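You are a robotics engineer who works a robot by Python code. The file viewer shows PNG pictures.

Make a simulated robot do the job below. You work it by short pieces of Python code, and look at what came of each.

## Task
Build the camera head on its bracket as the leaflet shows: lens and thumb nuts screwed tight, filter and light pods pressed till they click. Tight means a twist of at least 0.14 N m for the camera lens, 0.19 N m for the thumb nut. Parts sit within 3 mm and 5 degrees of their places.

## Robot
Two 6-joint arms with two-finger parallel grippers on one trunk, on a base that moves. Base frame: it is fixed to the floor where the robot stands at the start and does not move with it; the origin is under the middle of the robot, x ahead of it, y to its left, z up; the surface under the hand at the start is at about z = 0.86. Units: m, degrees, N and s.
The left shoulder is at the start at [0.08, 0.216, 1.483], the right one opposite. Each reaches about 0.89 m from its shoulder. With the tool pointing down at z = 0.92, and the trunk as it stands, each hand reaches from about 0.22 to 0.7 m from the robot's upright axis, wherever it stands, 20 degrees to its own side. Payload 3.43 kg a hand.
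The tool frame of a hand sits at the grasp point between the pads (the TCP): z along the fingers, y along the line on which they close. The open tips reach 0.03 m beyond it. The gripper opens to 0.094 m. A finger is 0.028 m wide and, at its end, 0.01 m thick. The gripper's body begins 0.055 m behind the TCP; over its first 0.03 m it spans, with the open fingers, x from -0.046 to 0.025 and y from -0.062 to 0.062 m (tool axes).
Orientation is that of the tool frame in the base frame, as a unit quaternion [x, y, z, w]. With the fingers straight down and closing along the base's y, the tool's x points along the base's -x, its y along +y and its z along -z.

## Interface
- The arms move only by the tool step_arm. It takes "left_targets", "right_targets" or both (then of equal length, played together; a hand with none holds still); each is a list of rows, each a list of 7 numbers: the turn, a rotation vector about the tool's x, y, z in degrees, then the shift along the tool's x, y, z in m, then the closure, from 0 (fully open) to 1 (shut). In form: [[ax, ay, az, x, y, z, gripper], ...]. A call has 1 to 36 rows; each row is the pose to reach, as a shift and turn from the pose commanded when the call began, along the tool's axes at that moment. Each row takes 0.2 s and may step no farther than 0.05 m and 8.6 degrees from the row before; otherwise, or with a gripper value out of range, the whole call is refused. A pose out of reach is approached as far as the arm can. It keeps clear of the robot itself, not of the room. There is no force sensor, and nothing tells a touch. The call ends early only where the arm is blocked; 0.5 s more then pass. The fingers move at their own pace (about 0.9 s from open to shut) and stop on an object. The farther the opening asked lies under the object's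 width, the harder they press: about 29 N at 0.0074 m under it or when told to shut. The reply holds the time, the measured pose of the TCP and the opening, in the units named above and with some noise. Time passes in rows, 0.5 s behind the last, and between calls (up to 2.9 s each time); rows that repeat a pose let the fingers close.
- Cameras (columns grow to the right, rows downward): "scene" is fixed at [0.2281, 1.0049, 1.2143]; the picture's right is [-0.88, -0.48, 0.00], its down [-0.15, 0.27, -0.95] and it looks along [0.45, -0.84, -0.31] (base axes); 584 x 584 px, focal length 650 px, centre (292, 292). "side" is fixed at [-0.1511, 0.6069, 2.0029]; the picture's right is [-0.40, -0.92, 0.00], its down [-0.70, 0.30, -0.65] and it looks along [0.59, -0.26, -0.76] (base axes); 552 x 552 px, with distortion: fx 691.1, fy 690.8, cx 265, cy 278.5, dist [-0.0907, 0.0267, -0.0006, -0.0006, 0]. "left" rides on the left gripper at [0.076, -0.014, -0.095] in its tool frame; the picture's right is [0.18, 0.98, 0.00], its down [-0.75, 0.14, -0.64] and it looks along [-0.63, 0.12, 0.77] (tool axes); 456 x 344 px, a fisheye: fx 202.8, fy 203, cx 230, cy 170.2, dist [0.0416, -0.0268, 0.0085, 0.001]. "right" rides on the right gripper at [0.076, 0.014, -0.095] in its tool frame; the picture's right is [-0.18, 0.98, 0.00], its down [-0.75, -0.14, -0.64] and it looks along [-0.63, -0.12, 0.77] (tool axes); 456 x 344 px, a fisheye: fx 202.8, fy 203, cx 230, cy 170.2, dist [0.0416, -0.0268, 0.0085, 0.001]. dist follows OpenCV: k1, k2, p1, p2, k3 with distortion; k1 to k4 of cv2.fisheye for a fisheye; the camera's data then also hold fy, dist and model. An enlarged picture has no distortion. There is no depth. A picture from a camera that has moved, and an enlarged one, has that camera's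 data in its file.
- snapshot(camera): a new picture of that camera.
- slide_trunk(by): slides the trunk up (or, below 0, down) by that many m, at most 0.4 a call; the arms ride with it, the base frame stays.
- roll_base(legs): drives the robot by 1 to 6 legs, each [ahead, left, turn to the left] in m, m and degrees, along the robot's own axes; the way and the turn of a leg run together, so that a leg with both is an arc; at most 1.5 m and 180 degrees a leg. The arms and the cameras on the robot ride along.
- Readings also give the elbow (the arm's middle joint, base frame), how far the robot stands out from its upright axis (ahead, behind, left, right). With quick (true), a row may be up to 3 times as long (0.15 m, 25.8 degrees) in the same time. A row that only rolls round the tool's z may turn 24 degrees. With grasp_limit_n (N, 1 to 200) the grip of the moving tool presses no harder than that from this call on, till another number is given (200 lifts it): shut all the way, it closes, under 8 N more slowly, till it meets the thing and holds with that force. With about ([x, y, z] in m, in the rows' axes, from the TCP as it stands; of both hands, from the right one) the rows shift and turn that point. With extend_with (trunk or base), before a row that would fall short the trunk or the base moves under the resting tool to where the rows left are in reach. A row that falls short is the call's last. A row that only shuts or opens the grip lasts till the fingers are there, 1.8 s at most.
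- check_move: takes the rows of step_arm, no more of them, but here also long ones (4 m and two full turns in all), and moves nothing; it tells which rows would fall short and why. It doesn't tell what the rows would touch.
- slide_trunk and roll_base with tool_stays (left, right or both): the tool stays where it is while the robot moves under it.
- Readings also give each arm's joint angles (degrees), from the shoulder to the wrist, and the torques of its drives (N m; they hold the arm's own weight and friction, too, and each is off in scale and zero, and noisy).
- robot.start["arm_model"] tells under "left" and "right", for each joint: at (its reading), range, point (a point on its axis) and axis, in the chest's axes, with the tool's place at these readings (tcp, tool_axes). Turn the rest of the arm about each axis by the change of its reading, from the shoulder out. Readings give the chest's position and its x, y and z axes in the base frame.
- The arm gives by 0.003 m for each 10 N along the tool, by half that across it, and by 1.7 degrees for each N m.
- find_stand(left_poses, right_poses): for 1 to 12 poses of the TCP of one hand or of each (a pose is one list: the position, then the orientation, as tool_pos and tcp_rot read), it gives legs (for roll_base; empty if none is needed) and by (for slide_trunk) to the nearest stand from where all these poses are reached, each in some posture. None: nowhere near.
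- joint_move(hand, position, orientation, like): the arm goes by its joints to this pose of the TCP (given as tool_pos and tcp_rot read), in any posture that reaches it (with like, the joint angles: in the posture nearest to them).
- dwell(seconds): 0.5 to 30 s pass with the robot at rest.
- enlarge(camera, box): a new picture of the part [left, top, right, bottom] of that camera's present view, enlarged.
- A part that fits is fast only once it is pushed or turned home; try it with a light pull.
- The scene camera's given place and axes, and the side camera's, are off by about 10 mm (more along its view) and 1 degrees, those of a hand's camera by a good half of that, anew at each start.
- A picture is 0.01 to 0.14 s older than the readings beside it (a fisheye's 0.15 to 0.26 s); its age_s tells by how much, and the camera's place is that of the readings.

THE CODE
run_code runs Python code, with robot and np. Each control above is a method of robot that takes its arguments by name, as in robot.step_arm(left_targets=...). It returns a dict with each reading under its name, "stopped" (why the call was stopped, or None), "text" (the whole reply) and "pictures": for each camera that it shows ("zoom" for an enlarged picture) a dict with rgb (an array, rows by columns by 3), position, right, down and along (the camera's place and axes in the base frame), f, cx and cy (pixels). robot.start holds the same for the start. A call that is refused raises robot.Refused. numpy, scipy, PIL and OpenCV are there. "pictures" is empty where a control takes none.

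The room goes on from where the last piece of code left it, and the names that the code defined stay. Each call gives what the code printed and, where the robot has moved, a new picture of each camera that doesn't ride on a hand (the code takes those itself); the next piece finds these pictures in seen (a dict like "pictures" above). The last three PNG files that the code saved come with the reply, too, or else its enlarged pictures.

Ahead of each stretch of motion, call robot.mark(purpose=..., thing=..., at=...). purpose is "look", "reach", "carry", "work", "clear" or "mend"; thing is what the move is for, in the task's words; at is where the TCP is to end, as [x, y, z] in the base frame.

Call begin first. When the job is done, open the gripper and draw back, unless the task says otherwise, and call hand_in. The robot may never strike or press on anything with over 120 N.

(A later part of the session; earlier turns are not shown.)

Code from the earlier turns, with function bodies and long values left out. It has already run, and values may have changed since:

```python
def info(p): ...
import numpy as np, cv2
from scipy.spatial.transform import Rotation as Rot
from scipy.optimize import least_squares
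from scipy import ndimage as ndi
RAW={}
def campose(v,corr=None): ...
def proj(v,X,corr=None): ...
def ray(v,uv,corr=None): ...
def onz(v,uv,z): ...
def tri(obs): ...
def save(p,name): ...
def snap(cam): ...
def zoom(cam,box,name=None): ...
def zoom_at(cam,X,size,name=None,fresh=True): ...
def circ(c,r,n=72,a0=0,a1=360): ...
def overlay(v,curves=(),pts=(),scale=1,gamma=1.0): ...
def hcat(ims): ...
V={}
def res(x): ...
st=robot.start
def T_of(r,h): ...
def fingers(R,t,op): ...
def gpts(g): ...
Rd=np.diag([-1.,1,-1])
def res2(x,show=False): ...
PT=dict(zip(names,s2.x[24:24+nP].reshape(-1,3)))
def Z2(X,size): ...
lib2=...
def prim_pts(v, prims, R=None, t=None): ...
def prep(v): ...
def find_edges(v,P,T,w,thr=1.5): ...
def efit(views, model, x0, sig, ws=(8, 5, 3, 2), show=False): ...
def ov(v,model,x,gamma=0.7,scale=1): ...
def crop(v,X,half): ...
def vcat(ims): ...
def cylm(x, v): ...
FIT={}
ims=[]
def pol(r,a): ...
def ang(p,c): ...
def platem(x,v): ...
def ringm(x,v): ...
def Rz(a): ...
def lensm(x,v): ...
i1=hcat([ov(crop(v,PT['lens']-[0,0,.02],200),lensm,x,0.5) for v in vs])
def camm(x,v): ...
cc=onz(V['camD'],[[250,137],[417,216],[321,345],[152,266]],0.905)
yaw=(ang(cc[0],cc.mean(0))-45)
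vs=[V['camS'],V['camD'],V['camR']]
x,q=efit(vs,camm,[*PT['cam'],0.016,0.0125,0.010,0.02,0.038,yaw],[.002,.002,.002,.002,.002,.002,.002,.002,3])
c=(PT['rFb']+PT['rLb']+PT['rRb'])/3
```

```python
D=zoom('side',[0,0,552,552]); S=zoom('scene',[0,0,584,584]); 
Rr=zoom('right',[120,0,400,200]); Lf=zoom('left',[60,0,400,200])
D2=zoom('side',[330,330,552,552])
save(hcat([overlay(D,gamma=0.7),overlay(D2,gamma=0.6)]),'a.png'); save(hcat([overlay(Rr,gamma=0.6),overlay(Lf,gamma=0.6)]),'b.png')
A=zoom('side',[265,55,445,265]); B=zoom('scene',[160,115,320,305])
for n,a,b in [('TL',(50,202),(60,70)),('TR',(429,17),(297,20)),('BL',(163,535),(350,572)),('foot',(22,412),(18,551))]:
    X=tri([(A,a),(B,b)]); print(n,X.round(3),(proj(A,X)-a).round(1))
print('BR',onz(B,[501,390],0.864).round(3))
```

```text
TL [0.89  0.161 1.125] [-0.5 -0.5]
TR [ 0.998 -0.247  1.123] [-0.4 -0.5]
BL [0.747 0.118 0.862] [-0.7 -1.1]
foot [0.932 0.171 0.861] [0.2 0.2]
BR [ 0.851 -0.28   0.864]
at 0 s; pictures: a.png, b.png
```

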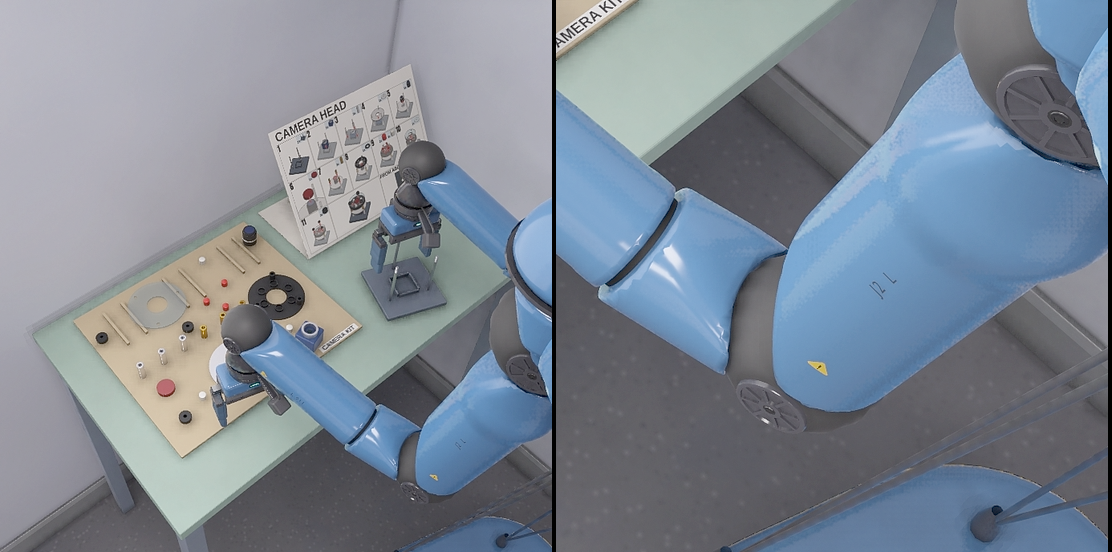

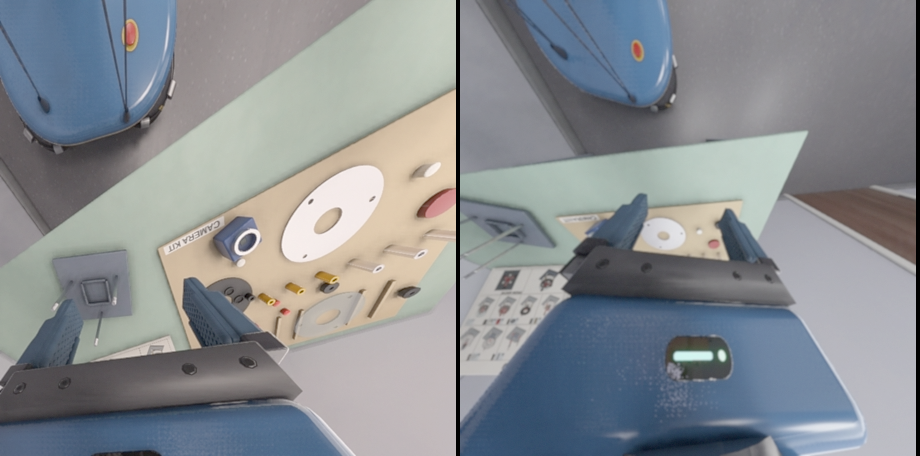

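```python
print('table',onz(D,[[189,530],[35,337],[500,290],[330,424]],0.861).round(3))
print('table S',onz(S,[[490,568],[456,250],[310,240]],0.861).round(3))
for n,ob in [('anchorL',[(D,(502,541)),(Rr,(126,116)),(Lf,(174,88))]),('anchorR',[(Rr,(45,105)),(Lf,(100,51))]),('estop',[(Rr,(130,35)),(Lf,(177,50))])]:
    X=tri(ob); print(n,X.round(3),[(proj(v,X)-u).round(0) for v,u in ob])
print('base outline',onz(Rr,[[30,125],[60,143],[110,137],[150,115],[172,70],[175,10]],0.2).round(3))
print('floor/wall',onz(Rr,[[0,180],[45,232]],0.0).round(3), onz(D,[[10,535],[100,478],[125,510]],0).round(3))
AM=st['arm_model']
def fk(h,q):
    m=AM[h]; R=np.eye(3); t=np.zeros(3); pts=[]
    for j in range(7):
        a=np.array(m['axis'][j]); p=np.array(m['point'][j]); pts.append(R@p+t)
        if np.linalg.norm(a)<0.5: continue
        Rj=Rot.from_rotvec(a/np.linalg.norm(a)*np.radians(q[j]-m['at'][j])).as_matrix()
        t=R@(p-Rj@p)+t; R=R@Rj
    return R@np.array(m['tool_axes']).T, R@np.array(m['tcp'])+t, pts
P=np.array(AM['left']['point']); print(np.linalg.norm(P[3]-P[1]),np.linalg.norm(P[5]-P[3]))
for q4 in(2,10,20,30): 
    _,_,p=fk('left',[0,0,0,q4,0,0,0]); print(q4,np.linalg.norm(p[5]-p[1]))
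def qd(yaw): return Rot.from_matrix(Rz(yaw)@Rd).as_quat().tolist()
poses=[[0.8446,0.228,0.92]+qd(0),[0.827,0.35,0.90]+qd(0),[0.707,0.61,0.90]+qd(0),[0.468,0.511,0.9]+qd(0),[0.534,0.224,0.93]+qd(0),[0.637,-0.032,0.93]+qd(0),[0.637,-0.032,1.05]+qd(0),[0.562,0.019,1.05]+qd(0),[0.5555,-0.071,1.05]+qd(0),[0.534,0.224,1.0]+qd(0)]
print(robot.find_stand(left_poses=poses)['text'])
print(robot.find_stand(left_poses=poses[:6])['text'])
```

```text
table [[ 0.272  0.572  0.861]
 [ 0.776  0.737  0.861]
 [ 0.499 -0.222  0.861]
 [ 0.355  0.265  0.861]]
table S [[ 0.282  0.572  0.861]
 [ 0.54  -0.375  0.861]
 [ 0.86  -0.31   0.861]]
anchorL [0.195 0.059 0.413] [array([-74.,   1.]), array([-19., -35.]), array([-31., -16.])]
anchorR [ 0.155 -0.157  0.289] [array([-1., -1.]), array([1., 1.])]
estop [0.087 0.145 0.273] [array([-0., -1.]), array([0., 1.])]
base outline [[ 0.159 -0.257  0.2  ]
 [ 0.223 -0.163  0.2  ]
 [ 0.246  0.04   0.2  ]
 [ 0.222  0.202  0.2  ]
 [ 0.143  0.284  0.2  ]
 [ 0.046  0.292  0.2  ]]
floor/wall [[ 0.236 -0.585  0.   ]
 [ 0.502 -0.466  0.   ]] [[0.79  1.038 0.   ]
 [0.858 0.749 0.   ]
 [0.729 0.705 0.   ]]
0.36424213100628544 0.31975967538137134
2 0.6811547418279488
10 0.6838421502607023
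20 0.6825361955509764
30 0.6760579293889866
legs: None
by: None
legs: [[0.225, 0.075, 0.0], [0.0, 0.0, -15.0]]
by: 0.0
at 0 s; pictures: scene, side
```

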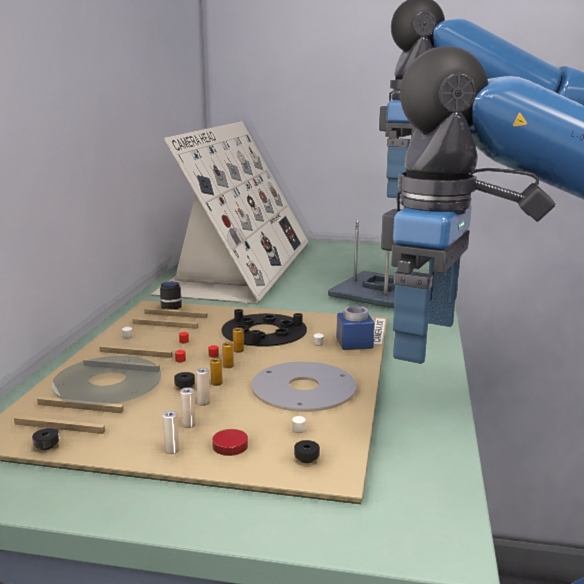

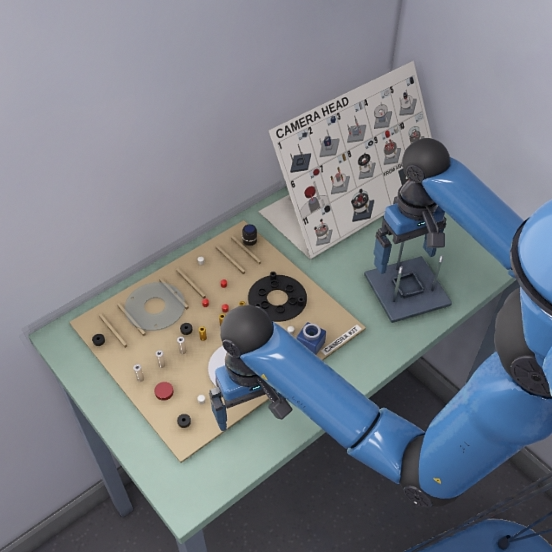

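```python
JI=[0,1,3,4,5,6]
def ik(h,Rw,tw,base,q0=None):
    # base=(x,y,heading,chest z)
    Rb=Rz(base[2]); Rc=Rb.T@Rw; tc=Rb.T@(np.asarray(tw)-[base[0],base[1],base[3]])
    m=AM[h]; lo=np.array(m['range'])[JI,0]; hi=np.array(m['range'])[JI,1]
    q=np.array(m['at'] if q0 is None else q0,float)
    def f(y):
        qq=q.copy(); qq[JI]=y; R,t,_=fk(h,qq); return np.r_[(t-tc)*1000,Rot.from_matrix(R@Rc.T).as_rotvec()*200]
    s=least_squares(f,np.clip(q[JI],lo+1,hi-1),bounds=(lo-[0,0,0,0,15,0],hi)); q[JI]=s.x
    return q,np.linalg.norm(s.fun)
keys=dict(lens=(0.8446,0.228,0.915),w1=(0.827,0.35,0.902),nL=(0.707,0.61,0.9),nN=(0.468,0.511,0.9),nNup=(0.468,0.511,0.99),Flow=(0.637,-0.032,0.93),Lhi=(0.562,0.019,1.048),Rhi=(0.5555,-0.071,1.048),plate=(0.5,0.373,0.897))
for base in [(0.18,0.16,-15,1.504),(0.19,0.17,-15,1.504),(0.17,0.2,-20,1.504),(0.16,0.22,-25,1.504),(0.17,0.25,-20,1.484)]:
    print(base,'edge',round(0.416-base[0]*0.9646-base[1]*0.264,3),'leg',round(np.hypot(0.31-base[0],0.55-base[1]),3))
    for k,p in keys.items():
        q,e=ik('left',Rd,p,base); print('   ',k,q.round(0)[[0,1,3,5]],round(e,1),end='')
    print()
W=zoom('right',[230,0,330,80]); W2=zoom('left',[100,0,220,90]); W3=zoom('side',[400,400,552,552]); W4=zoom('side',[120,440,232,552])
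save(hcat([overlay(W,gamma=0.6),overlay(W2,gamma=0.6)]),'a.png'); save(hcat([overlay(W3,gamma=0.6),overlay(W4,gamma=0.6)]),'b.png')
```

```text
(0.18, 0.16, -15, 1.504) edge 0.2 leg 0.411
    lens [  2.  37.  38. -75.] 0.0    w1 [ 15.  29.  49. -78.] 0.0    nL [ 49.  21.  63. -83.] 0.0    nN [ 62. -20. 109. -88.] 0.0    nNup [  62.  -20.  125. -104.] 0.0    Flow [-35.  25.  62. -87.] 0.0    Lhi [ -38.   11.  103. -114.] 0.0    Rhi [ -45.   22.   87. -109.] 0.0    plate [ 23. -26. 112. -86.] 0.0
(0.19, 0.17, -15, 1.504) edge 0.188 leg 0.398
    lens [  1.  35.  42. -77.] 0.0    w1 [ 14.  27.  53. -80.] 0.0    nL [ 48.  18.  67. -85.] 0.0    nN [ 62. -22. 110. -88.] 0.0    nNup [  62.  -23.  126. -104.] 0.0    Flow [-36.  25.  62. -87.] 0.0    Lhi [ -40.   12.  102. -114.] 0.0    Rhi [ -47.   23.   86. -109.] 0.0    plate [ 20. -28. 113. -85.] 0.0
(0.17, 0.2, -20, 1.504) edge 0.199 leg 0.377
    lens [  4.  37.  38. -75.] 0.0    w1 [ 17.  28.  51. -79.] 0.0    nL [ 51.  17.  68. -85.] 0.0    nN [ 62. -24. 111. -87.] 0.0    nNup [  62.  -24.  128. -103.] 0.0    Flow [-32.  28.  56. -84.] 0.0    Lhi [ -36.   14.   99. -113.] 0.0    Rhi [ -42.   26.   81. -107.] 0.0    plate [ 19. -27. 112. -85.] 0.0
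(0.16, 0.22, -25, 1.504) edge 0.204 leg 0.362
    lens [  9.  36.  39. -76.] 0.0    w1 [ 21.  27.  53. -80.] 0.0    nL [ 56.  15.  70. -86.] 0.0    nN [ 67. -25. 112. -87.] 0.0    nNup [  67.  -26.  128. -103.] 0.0    Flow [-28.  29.  55. -84.] 0.0    Lhi [ -32.   15.   98. -113.] 0.0    Rhi [ -38.   26.   81. -107.] 0.0    plate [ 22. -28. 113. -85.] 0.0
(0.17, 0.25, -20, 1.484) edge 0.186 leg 0.331
    lens [ -1.  40.  36. -76.] 0.0    w1 [ 12.  28.  55. -83.] 0.0    nL [ 45.  12.  79. -91.] 0.0    nN [ 50. -29. 118. -89.] 0.0    nNup [  50.  -29.  134. -105.] 0.0    Flow [-35.  37.  44. -82.] 0.0    Lhi [ -39.   22.   92. -113.] 0.0    Rhi [ -44.   34.   71. -105.] 0.0    plate [  4. -26. 116. -89.] 0.0
at 0 s; pictures: a.png, b.png
```

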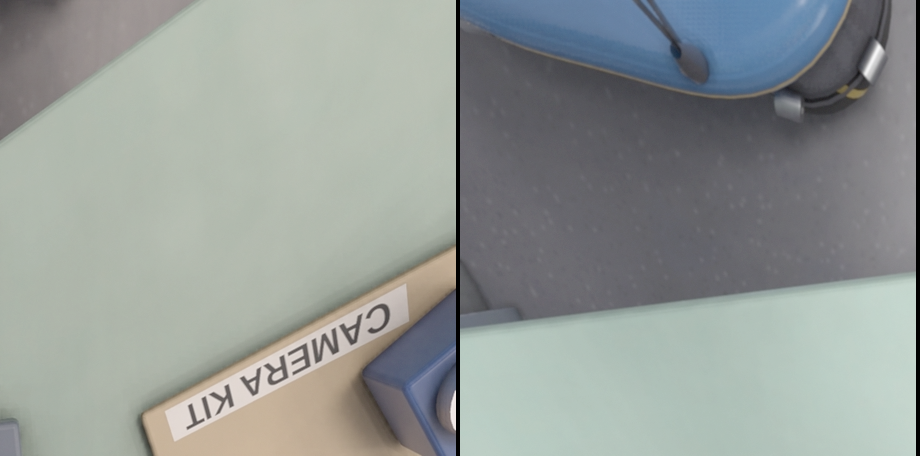

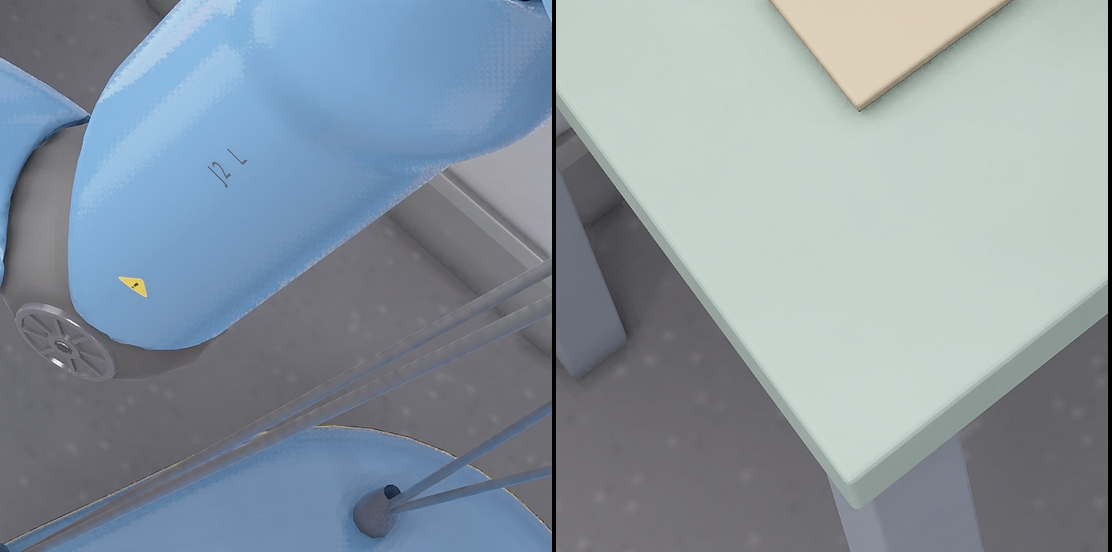

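```python
C1=zoom('scene',[150,0,280,130]); C2=zoom('side',[350,0,440,90]); C3=zoom('scene',[430,400,584,554])
save(hcat([overlay(C1,gamma=0.8),overlay(C2,gamma=0.8),overlay(C3,gamma=0.7)]),'a.png')
MOUNT={}
for h in('left','right'):
    p=st['pictures'].get(h) or RAW.get(h) or snap(h)
    sgn=-1 if h=='left' else 1; az=np.radians(10.58)*sgn; el=np.radians(39.97)
    al=np.array([-np.sin(el)*np.cos(az),-np.sin(el)*np.sin(az),np.cos(el)]); ri=np.array([-np.sin(az),np.cos(az),0]); dn=np.cross(al,ri)
    MOUNT[h]=(np.array([ri,dn,al]).T,np.array([0.076,0.014*sgn,-0.095])); print(h,MOUNT[h][0].T.round(4))
def tool_from(v):
    R=np.array([v['right'],v['down'],v['along']],float).T; U,_,Vt=np.linalg.svd(R); R=U@Vt
    Rm,tm=MOUNT[v['cam']]; Rt=R@Rm.T; return Rt,np.array(v['position'])-Rt@tm
def virt(h,Rt,tt):
    Rm,tm=MOUNT[h]; R=Rt@Rm; v=dict(RAW[h]); v.update(position=tt+Rt@tm,right=R[:,0],down=R[:,1],along=R[:,2]); v.pop('_f',None); return v
snap('left'); snap('right')
for h in('left','right'):
    R,t=tool_from(RAW[h]); print(h,t,np.degrees(Rot.from_matrix(R@Rd.T).as_rotvec()))
BC=np.array([0.5848,-0.028]); BY=-4.27
pts=np.array([[*(BC+pol(0.052,BY+120*k)),z] for k in range(3) for z in(0.875,0.982,1.02)])
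base=(0.18,0.175,-15,1.508); ims=[]
for yaw,tilt,tt in [(-15,20,(0.45,-0.19,1.0)),(-25,20,(0.45,-0.2,0.99)),(-35,25,(0.45,-0.2,0.98))]:
    R=Rz(yaw)@Rot.from_euler('x',tilt,degrees=True).as_matrix()@Rd; v=virt('right',R,np.array(tt))
    q,e=ik('right',R,tt,base); print(q.round(0),round(e,1),'cam',v['position'].round(3),'wrist',(tt-0.205*R[:,2]).round(3),'tip+y',(tt+R@[-0.014,0.057,0.03]).round(3))
    ims.append(overlay(v,pts=pts))
save(hcat(ims),'b.png')
```

```text
left [[ 0.1836  0.983   0.    ]
 [-0.7534  0.1407 -0.6424]
 [-0.6315  0.1179  0.7664]]
right [[-0.1836  0.983   0.    ]
 [-0.7534 -0.1407 -0.6424]
 [-0.6315 -0.1179  0.7664]]
left [0.38723295 0.41177811 1.00002315] [-0.04676279 -0.0260531   0.04193138]
right [0.52627016 0.04464276 1.08166985] [-0.00090902  0.02290445  0.03337908]
[  26.   -7.    0.  113.   19. -113.  -20.] 0.0 cam [ 0.372 -0.189  1.094] wrist [ 0.432 -0.258  1.193] tip+y [ 0.48  -0.132  0.991]
[  29.   -8.    0.  112.   20. -109.  -13.] 0.0 cam [ 0.373 -0.185  1.084] wrist [ 0.42  -0.264  1.183] tip+y [ 0.49  -0.148  0.981]
[  32.  -10.    0.  110.   25. -105.   -7.] 0.0 cam [ 0.372 -0.179  1.072] wrist [ 0.4   -0.271  1.166] tip+y [ 0.498 -0.155  0.977]
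at 0 s; pictures: a.png, b.png
```

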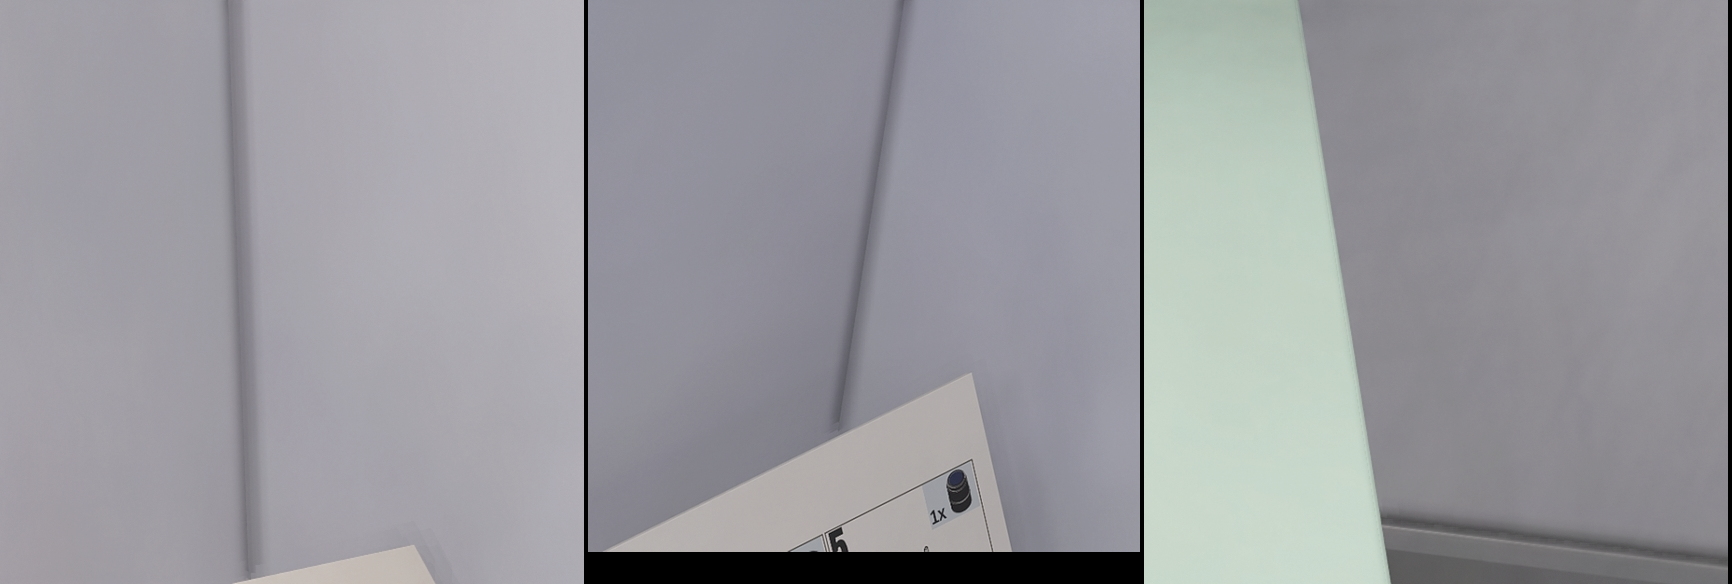

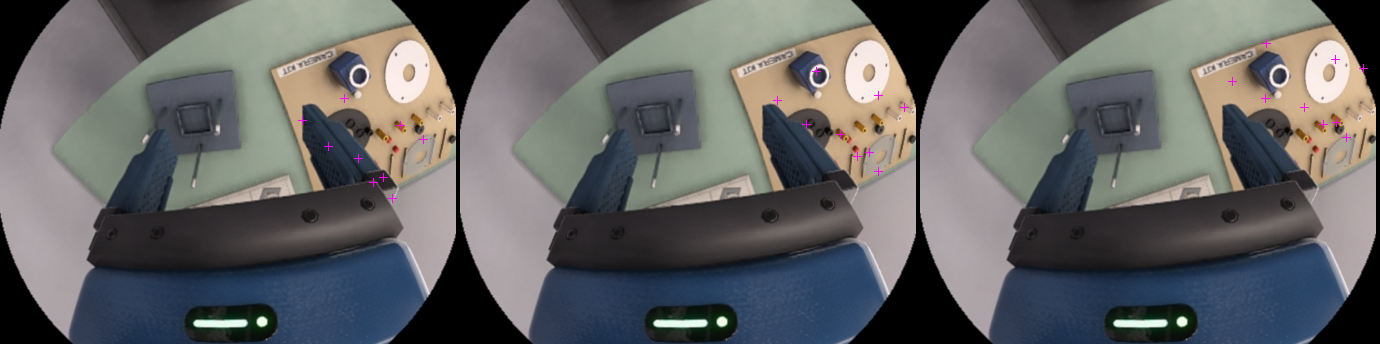

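```python
def plane_x(v,a,b):
    t,d1=ray(v,a); _,d2=ray(v,b); n=np.cross(d1,d2); return n/np.linalg.norm(n),t
n1,t1=plane_x(C1,(228,5),(250,560)); n2,t2=plane_x(C2,(316,5),(248,420))
print('room corner',np.linalg.solve(np.array([n1,n2,[0,0,1]]),[n1@t1,n2@t2,1.1]).round(3))
# keep sharp start views for calibration
for k,a in zip('FLR',(0,120,240)):
    p=BC+pol(0.052,BY+a)
    V['st_rt'+k]=zoom_at('right',[*p,0.975],0.085); V['st_rb'+k]=zoom_at('right',[*p,0.88],0.12)
V['st_brD']=zoom_at('side',[*BC,0.92],0.2); V['st_brS']=zoom_at('scene',[*BC,0.92],0.18)
LOG=[]
def note(r,tag=''):
    LOG.append((tag,{k:v for k,v in r.items() if k not in('pictures','text')})); return r
robot.mark(purpose='reach',thing='camera body',at=[0.534,0.224,0.93])
r=note(robot.slide_trunk(by=0.023),'trunk'); print(r['text'])
r=note(robot.roll_base(legs=[[0.156,0.198,-15]]),'base'); print(r['text'])
for h in('left','right'):
    R,t=tool_from(snap(h)); print(h,t,np.degrees(Rot.from_matrix(R@Rd.T).as_rotvec()))
save(hcat([RAW['left'],RAW['right']]),'a.png')
```

```text
room corner [ 1.103 -0.262  1.1  ]
time_s: 1.0
left_tool_pos: [0.3878, 0.4106, 1.0219]
left_tcp_rot: [-0.001, 1.0, 0.0, 0.0]
left_opening: 0.0941
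left_joint angles: [32.4, 2.9, 0.0, 108.9, 0.0, -111.8, -32.4]
left_joint torques: [-0.61, 9.31, -0.61, 10.38, -0.1, -0.06, -0.09]
left_elbow: [0.1278, 0.2435, 1.1448]
right_tool_pos: [0.5262, 0.0454, 1.1042]
right_tcp_rot: [0.0, 1.0, 0.0, 0.0]
right_opening: 0.0939
right_joint angles: [-30.2, 30.0, 0.0, 85.0, 0.0, -115.0, 30.2]
right_joint torques: [-0.82, 18.59, -0.3, 7.38, 0.01, -0.27, 0.18]
right_elbow: [0.2615, -0.11, 1.209]
trunk travel left (down, up): [-0.837, 0.003]
robot x, y, heading: [-0.0036, -0.0029, 0.1]
stands out: [0.58, 0.332, 0.473, 0.311]
chest position: [0.0013, -0.0014, 1.504]
chest axes: [[1.0, 0.0, -0.0003], [0.0, 1.0, -0.0001], [0.0003, 0.0001, 1.0]]
time_s: 3.6
left_tool_pos: [0.6601, 0.4761, 1.0209]
left_tcp_rot: [0.127, 0.992, -0.001, 0.001]
left_opening: 0.0941
left_joint angles: [32.4, 3.0, 0.0, 108.9, 0.0, -111.8, -32.4]
left_joint torques: [-0.55, 9.04, -0.35, 9.76, -0.06, -0.06, -0.06]
left_elbow: [0.3658, 0.3787, 1.1467]
right_tool_pos: [0.702, 0.0874, 1.1038]
right_tcp_rot: [0.128, 0.992, -0.001, -0.001]
right_opening: 0.0939
right_joint angles: [-30.3, 29.9, 0.0, 85.0, 0.0, -114.9, 30.3]
right_joint torques: [-0.61, 18.74, -0.07, 6.83, -0.01, -0.18, 0.14]
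right_elbow: [0.4088, 0.0018, 1.2081]
trunk travel left (down, up): [-0.836, 0.004]
robot x, y, heading: [0.1804, 0.175, -14.6]
stands out: [0.581, 0.379, 0.474, 0.348]
chest position: [0.1827, 0.1759, 1.5044]
chest axes: [[0.9674, -0.2531, -0.0012], [0.2531, 0.9674, -0.001], [0.0015, 0.0007, 1.0]]
left [0.66122462 0.47745515 1.02189248] [ -0.11557425   0.07396373 -14.64567606]
right [0.70166883 0.08687591 1.10215092] [  0.02878072   0.18563844 -14.68629731]
at 4 s; pictures: scene, side, a.png
```

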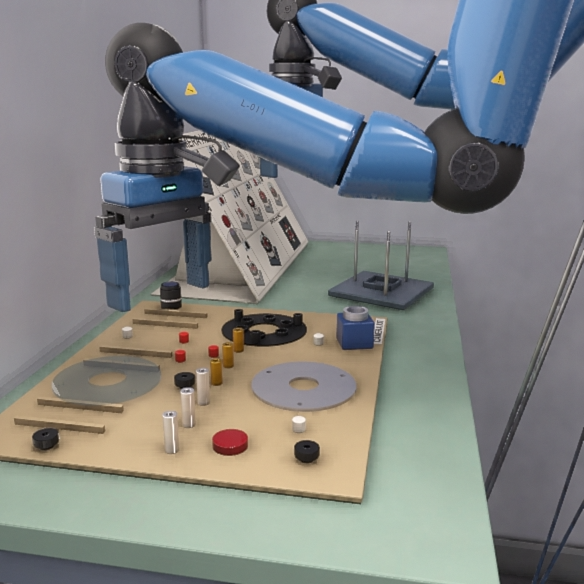

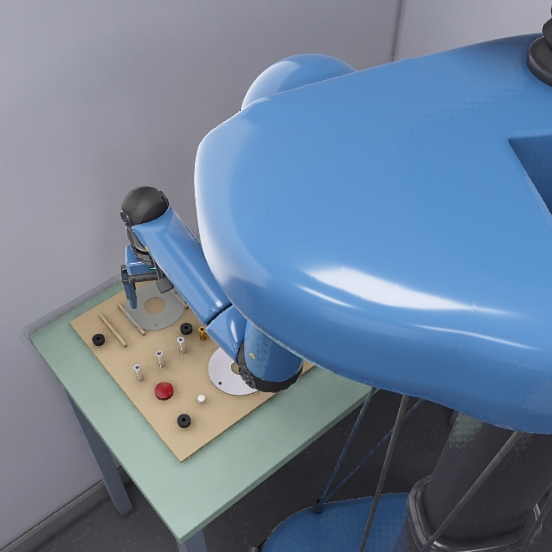

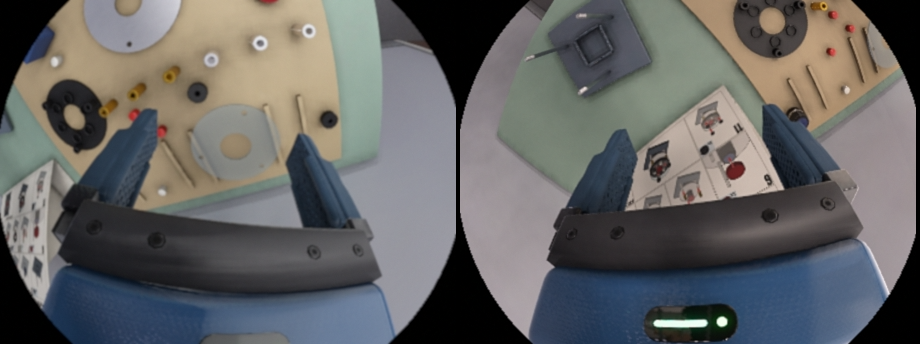

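```python
def spacer(h): return [('c',(0,0,0),0.0035,'full',20),('c',(0,0,-0.0002),0.0069,'far',28),('c',(0,0,-h+0.0002),0.0069,'near',28),('s',(0,0),0.007,-h+0.003,-0.003,12)]
pod=[('c',(0,0,-0.0003),0.0068,'far',28),('c',(0,0,-0.0122),0.0069,'near',28),('s',(0,0),0.007,-0.011,-0.002,8)]
nutp=[('c',(0,0,0),0.0033,'full',20),('c',(0,0,0),0.0123,'far',48),('c',(0,0,-0.009),0.0123,'near',48)]
rodtip=[('s',(0,0),0.003,-0.04,-0.018,10),('s',(0,0),0.0029,-0.015,-0.003,8),('c',(0,0,0),0.002,'far',16)]
rodbase=[('s',(0,0),0.003,0.003,0.03,10),('c',(0,0,0),0.003,'near',16)]
PR={**{n:spacer(0.04) for n in('s1','s2','s3')},**{n:spacer(0.03) for n in('b1','b2','b3')},**{n:pod for n in('rA','rB','rC','w1','w2','w3')},**{n:nutp for n in('nL','nM','nN')},
'filt':[('c',(0,0,0),0.0178,'far',48),('c',(0,0,-0.009),0.0178,'near',48),('s',(0,0),0.0179,-0.008,-0.001,6)],
**{n:[('c',(0,0,0),0.0034,'full',28)] for n in('h1','h2','h3','c1','c2','c3')},'hc':[('c',(0,0,0),0.0176,'full',48)],
**{n:[('c',(0,0,0),0.0034,'full',20),('c',(0,0,0),0.0069,'full',28)] for n in('v1','v2','v3')},
'cam':[('c',(0,0,0),0.0168,'full',48),('c',(0,0,0),0.0127,'full',48)],
'lens':[('c',(0,0,0),0.0112,'full',48)],
**{'r'+k+'t':rodtip for k in'FLR'},**{'r'+k+'b':rodbase for k in'FLR'}}
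def obs_in(v,n,ws=(14,8,5,3,2),X=None,prims=None):
    X=PT[n] if X is None else X; prims=prims or PR[n]
    R,t=campose(v); d=(X-t)/np.linalg.norm(X-t); e1=np.cross(d,[0,0,1]); e1/=np.linalg.norm(e1); e2=np.cross(d,e1)
    m=lambda x,v: prim_pts(v,prims,None,X+x[0]*e1+x[1]*e2)
    # coarse search first
    pxm=np.linalg.norm(proj(v,X+0.001*e1)-proj(v,X)); im=prep(v)
    gx=cv2.Sobel(im,cv2.CV_32F,1,0,ksize=3)/8; gy=cv2.Sobel(im,cv2.CV_32F,0,1,ksize=3)/8
    P,T=m([0,0],v); u=proj(v,P); dd=proj(v,P+1e-4*T)-u; dd/=np.linalg.norm(dd,axis=1,keepdims=True); nn=np.stack([-dd[:,1],dd[:,0]],1)
    rng=int(max(3,min(30,ws[0]*pxm/5))); best=(-1,0,0); H,W=im.shape[:2]
    for a in range(-rng,rng+1):
        for b in range(-rng,rng+1):
            i=np.clip((u[:,1]+b).astype(int),0,H-1); j=np.clip((u[:,0]+a).astype(int),0,W-1)
            sc=np.sqrt(np.linalg.norm(gx[i,j]*nn[:,:1]+gy[i,j]*nn[:,1:],axis=1)).mean()
            if sc>best[0]: best=(sc,a,b)
    J=np.array([proj(v,X+0.001*e1)-proj(v,X),proj(v,X+0.001*e2)-proj(v,X)]).T; x0=np.linalg.solve(J,best[1:])*0.001
    x,q=efit([v],m,x0,[0.002,0.002],ws=(3,2,2))
    Xn=X+x[0]*e1+x[1]*e2
    return dict(v=v,n=n,uv=proj(v,Xn),X=Xn,off=x,q=q,pxm=pxm,im=lambda half=60: ov(crop(v,m(x,v)[0].mean(0),half),m,x,0.6))
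def visible(cam,X):
    v=RAW[cam]; u=proj(v,X); H,W=v['rgb'].shape[:2]
    if not(12<u[0]<W-12 and 12<u[1]<H-12): return False
    if cam in('left','right'):
        if np.hypot(u[0]-230,u[1]-170)>215: return False
        poly={'left':[(158,106),(130,118),(62,195),(55,344),(400,344),(378,222),(310,130),(295,131),(285,165),(295,222),(135,205),(160,145)],'right':[(167,126),(150,128),(92,212),(65,344),(440,344),(398,178),(318,101),(300,102),(300,145),(320,186),(170,207),(180,155)]}[cam]
        return cv2.pointPolygonTest(np.array(poly,np.float32),(float(u[0]),float(u[1])),True)<-4
    return True
def sheet(os,half=60,per=12):
    ims=[]
    for o in os:
        im=o['im'](half).copy(); cv2.putText(im,o['n']+' '+o['v']['cam'][:2],(2,11),0,0.4,(255,255,0),1); ims.append(im)
    return vcat([hcat(ims[i:i+per]) for i in range(0,len(ims),per)])
def survey(cam,ns,stop):
    snap(cam); out=[]
    for n in ns:
        if not visible(cam,PT[n]): continue
        dist=np.linalg.norm(campose(RAW[cam])[1]-PT[n])
        v=zoom_at(cam,PT[n]-[0,0,0.008],max(0.09,dist*(0.3 if cam in('left','right') else 0.12)),fresh=False); v['stop']=stop
        out.append(obs_in(v,n))
    return out
alln=list(PR)
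O_l=survey('left',alln,'L1'); O_r=survey('right',alln,'R1'); O_s=survey('scene',alln,None)
for os_,f in((O_l,'a.png'),(O_r,'b.png'),(O_s,'c.png')):
    print([(o['n'],(o['off']*1000).round(1).tolist(),o['q']['inl']) for o in os_]); save(sheet(os_,80,9),f)
```

```text
[('s1', [2.4, -0.6], 0.71), ('s2', [1.1, -2.0], 0.79), ('s3', [-2.5, -0.7], 0.69), ('b1', [-2.4, 0.5], 0.93), ('b2', [-2.2, 0.7], 0.76), ('b3', [-2.1, 1.0], 0.68), ('w1', [-1.8, -0.3], 0.86), ('w2', [-1.2, 0.9], 1.0), ('nL', [0.3, -0.5], 0.6), ('nM', [-1.9, -0.5], 0.6), ('h1', [-1.4, 1.9], 1.0), ('c1', [-1.2, -1.1], 1.0), ('c2', [-1.9, -0.5], 1.0), ('c3', [-1.6, -1.5], 1.0), ('v1', [-1.7, 0.6], 0.73), ('v2', [-2.2, 0.8], 0.77), ('v3', [-2.5, 0.6], 0.94)]
[('rA', [0.6, -0.2], 0.75), ('rC', [0.4, -0.2], 0.93), ('w1', [-0.5, 0.1], 0.8), ('v1', [-0.5, -0.3], 0.81), ('rFt', [-0.2, 1.5], 0.98), ('rLt', [0.7, 1.5], 0.98), ('rRt', [0.5, 2.0], 0.84), ('rFb', [-0.1, 1.9], 0.93), ('rLb', [0.8, 1.8], 0.5), ('rRb', [0.6, 2.1], 0.86)]
[('s1', [-0.1, 0.5], 0.71), ('s2', [0.2, -0.1], 0.81), ('s3', [-0.1, 0.0], 0.85), ('b1', [0.2, 0.8], 0.67), ('b2', [0.4, 0.5], 0.61), ('b3', [0.1, 0.4], 0.74), ('rA', [-0.3, -0.4], 0.68), ('rB', [-0.1, -0.5], 0.7), ('rC', [0.3, -0.2], 0.77), ('w1', [-0.1, -0.8], 0.84), ('w2', [0.5, -0.3], 0.75), ('w3', [0.3, -0.3], 0.86), ('nL', [0.0, -0.0], 0.71), ('nM', [0.3, 0.2], 0.63), ('nN', [0.1, 0.3], 0.78), ('filt', [-0.1, -0.5], 0.87), ('h1', [0.5, 0.5], 1.0), ('h2', [0.3, 0.5], 0.79), ('h3', [0.4, 0.4], 0.79), ('c1', [-0.1, -0.8], 0.57), ('c2', [0.3, -1.0], 0.61), ('c3', [-0.0, -0.8], 0.5), ('hc', [0.1, 0.1], 0.83), ('v1', [0.4, -0.1], 0.71), ('v2', [-0.0, -0.0], 0.69), ('v3', [-0.3, -0.3], 0.67), ('cam', [-0.1, -1.4], 0.95), ('lens', [0.1, -1.5], 0.6), ('rFt', [0.0, 2.0], 0.77), ('rLt', [0.2, 2.2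], 0.75), ('rRt', [0.1, 2.2], 0.8), ('rFb', [-0.2, 0.2], 1.0), ('rLb', [-0.1, 0.2], 1.0), ('rRb', [-0.1, 0.3], 1.0)]
at 4 s; pictures: a.png, b.png, c.png
```

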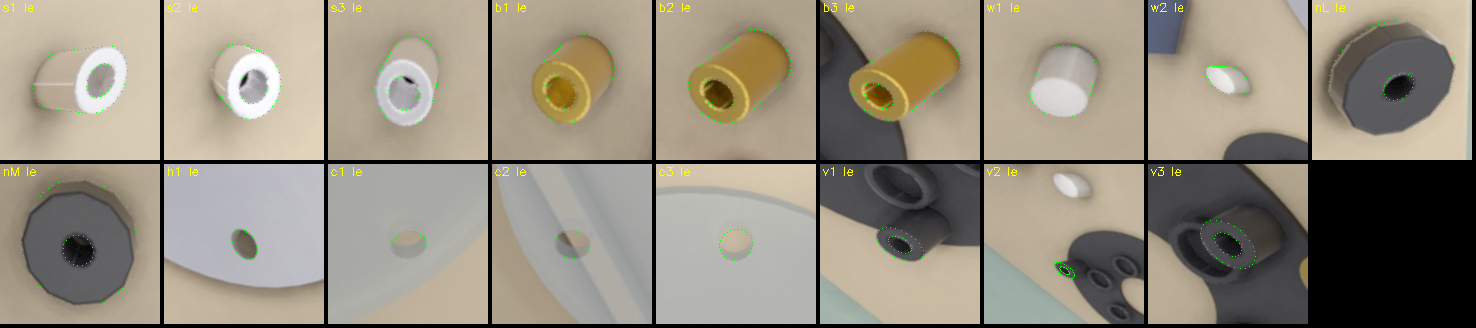

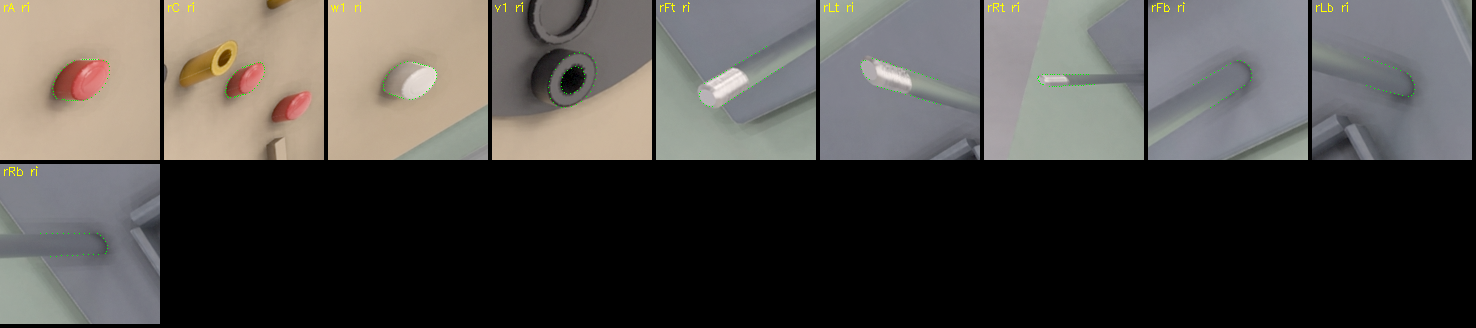

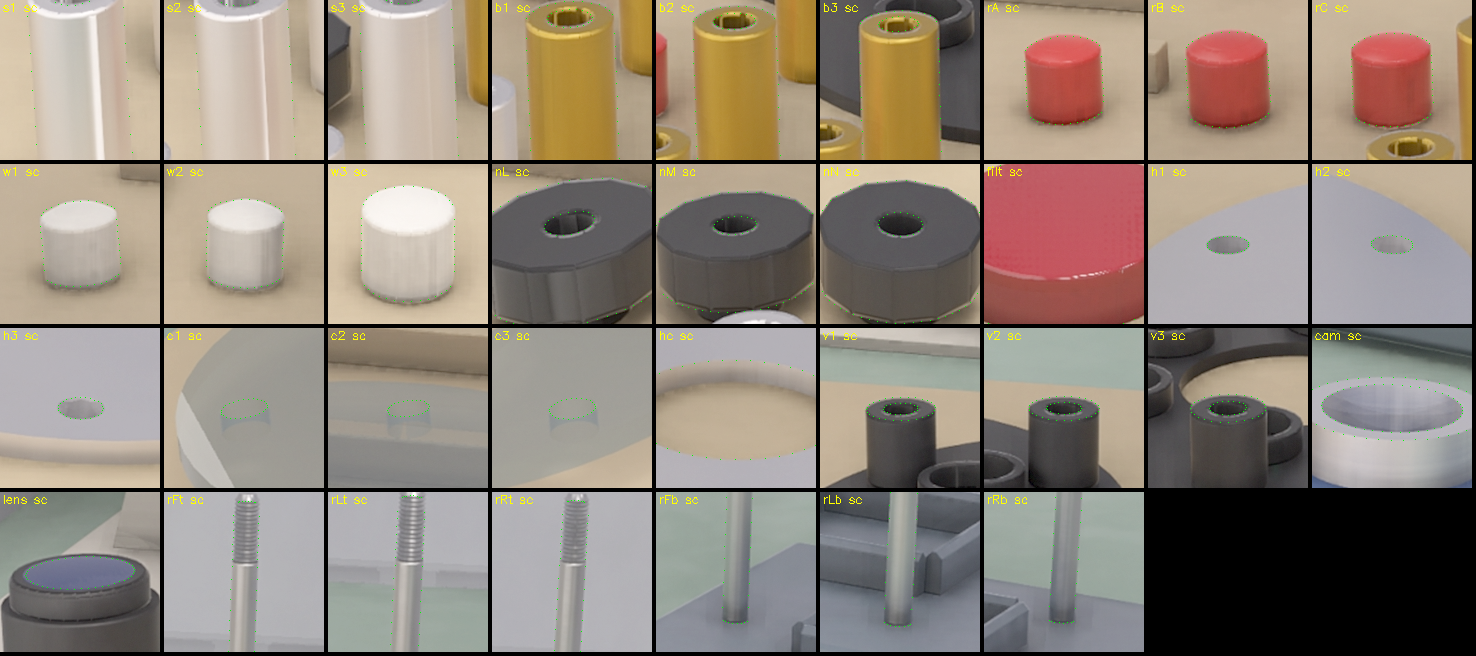

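```python
_pp=prim_pts
def prim_pts(v,prims,R=None,t=None):
    # adds ('k',(x,y),r0,z0,r1,z1,n): cone flanks ; ('p',(x,y,z),rc,yaw,mode): 12-gon
    R_=np.eye(3) if R is None else R; t_=np.zeros(3) if t is None else np.asarray(t,float); out=[]
    for p in prims:
        if p[0]=='k':
            cp=(campose(v)[1]-t_)@R_; c=np.asarray(p[1],float); a0=np.arctan2(cp[1]-c[1],cp[0]-c[0]); el=(cp[2]-p[3])/np.linalg.norm(cp[:2]-c)
            da=np.arccos(np.clip(-(p[2]-p[4])/(p[5]-p[3])*el,-0.95,0.95))
            for a in(a0+da,a0-da):
                e=np.array([np.cos(a),np.sin(a)]); out.append(('l',(*(c+p[2]*e),p[3]),(*(c+p[4]*e),p[5]),p[6]))
        elif p[0]=='p':
            c=np.asarray(p[1],float); cp=(campose(v)[1]-t_)@R_; a0=np.degrees(np.arctan2(cp[1]-c[1],cp[0]-c[0]))
            key=('a0',p[4]); a0=v.setdefault(key,round((a0-p[3])/30)) 
            ks={'full':range(12),'near':range(a0-2,a0+2),'far':range(a0+3,a0+9)}[p[4]]
            for k in ks: out.append(('l',c+[*pol(p[2],p[3]+30*k),0],c+[*pol(p[2],p[3]+30*k+30),0],4))
        else: out.append(p)
    return _pp(v,out,R,t)
rodtip=[('s',(0,0),0.003,-0.035,-0.018,6),('s',(0,0),0.0029,-0.015,-0.003,6),('c',(0,0,0),0.0019,'far',24),('k',(0,0),0.003,-0.002,0.002,0.0,5),('c',(0,0,-0.016),0.003,'near',12)]
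for k in'FLR': PR['r'+k+'t']=rodtip
for n in('nL','nM','nN'): PR[n]=[('c',(0,0,0),0.0034,'full',28)]
OBS=[]
for o in O_l+O_r+O_s:
    if o['n'][0]=='r' and o['n'][-1]=='t' or o['n'][0]=='n':
        o=obs_in(o['v'],o['n'])
    OBS.append(o)
for k in V:
    if V[k]['cam'] in('left','right'): V[k]['stop']='L0' if V[k]['cam']=='left' else 'R0'
    else: V[k]['stop']=None
old=[(n+'D',[n]) for n in('s1','s2','s3','b1','filt','rA','rB','w3','nL','nM','nN','w1')]+[('camD',['cam','w2']),('camR',['cam','w2']),('lensD',['lens']),('ringD',['v1','v2']),('st_brD',['rLt','rRt','rLb','rRb','rFb']),('D1',['c1','c2','c3','rC']),('L1',['h1','h2','h3','hc','w3','filt']),('R2',['h1','h2','h3','b1','b2','b3','s2','s3']),('fR2',['v3'])]+[('st_rt'+k,['r'+k+'t']) for k in'FLR']+[('st_rb'+k,['r'+k+'b']) for k in'FLR']
O_o=[obs_in(V[k],n) for k,ns in old for n in ns]; OBS+=O_o
print([(o['n'],o['v']['cam'][:2],(o['off']*1000).round(1).tolist(),o['q']['inl']) for o in O_o])
save(sheet(O_o,70,11),'a.png'); save(sheet([o for o in OBS if o['n'][-1]=='t' and o['n'][0]=='r'],110,6),'b.png')
V['g1a']=zoom('scene',[85,170,215,300]); V['g1b']=zoom('scene',[240,40,340,140]); save(hcat([V['g1a'],V['g1b']]),'c.png')
```

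```text
[('s1', 'si', [0.2, 0.4], 0.92), ('s2', 'si', [0.3, 0.6], 0.9), ('s3', 'si', [0.0, 0.4], 0.86), ('b1', 'si', [0.3, 0.6], 0.82), ('filt', 'si', [-0.1, -0.1], 0.92), ('rA', 'si', [0.4, -0.3], 0.73), ('rB', 'si', [0.5, -0.5], 0.73), ('w3', 'si', [0.2, -0.1], 0.91), ('nL', 'si', [0.3, 0.4], 0.93), ('nM', 'si', [0.5, 0.4], 1.0), ('nN', 'si', [-0.0, 0.0], 0.96), ('w1', 'si', [0.1, -0.1], 1.0), ('cam', 'si', [0.7, -1.4], 1.0), ('w2', 'si', [0.3, 0.5], 0.8), ('cam', 'ri', [1.5, -0.7], 0.99), ('w2', 'ri', [-0.3, -0.7], 0.64), ('lens', 'si', [-1.1, 0.2], 0.44), ('v1', 'si', [0.4, 0.3], 0.96), ('v2', 'si', [0.1, -0.1], 0.88), ('rLt', 'si', [0.3, -0.0], 0.94), ('rRt', 'si', [0.1, -0.0], 0.77), ('rLb', 'si', [-0.2, -0.2], 0.89), ('rRb', 'si', [-0.1, -0.1], 0.96), ('rFb', 'si', [-0.1, -0.2], 0.93), ('c1', 'si', [0.1, 0.0], 1.0), ('c2', 'si', [-0.1, 0.0], 0.93), ('c3', 'si', [-0.1, -0.1], 1.0), ('rC', 'si', [0.2, 0.1], 1.0), ('h1', 'le', [-0.6, -0.4], 1.0), ('h2', 'le', [-0.2, -0.2], 1.0), ('h3', 'le', [-0.4, -0.3], 1.0), ('hc', 'le', [-0.1, -0.7], 1.0), ('w3', 'le', [0.0, -0.8], 0.82), ('filt', 'le', [-0.4, -1.5], 1.0), ('h1', 'ri', [-0.2, -0.9], 0.96), ('h2', 'ri', [0.5, -0.5], 1.0), ('h3', 'ri', [0.5, -0.6], 0.96), ('b1', 'ri', [1.0, -0.4], 0.9), ('b2', 'ri', [0.8, -0.3], 0.83), ('b3', 'ri', [0.6, -0.7], 0.94), ('s2', 'ri', [0.8, -0.2], 0.81), ('s3', 'ri', [0.9, -0.4], 0.89), ('v3', 'ri', [0.6, -1.3], 0.94), ('rFt', 'ri', [0.3, -1.0], 0.77), ('rLt', 'ri', [-0.2, -0.5], 0.9), ('rRt', 'ri', [0.2, -0.4], 0.81), ('rFb', 'ri', [-0.3, -0.6], 0.96), ('rLb', 'ri', [-0.6, -0.5], 0.71), ('rRb', 'ri', [-0.2, -0.2], 0.68)]
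at 4 s; pictures: a.png, b.png, c.png
```

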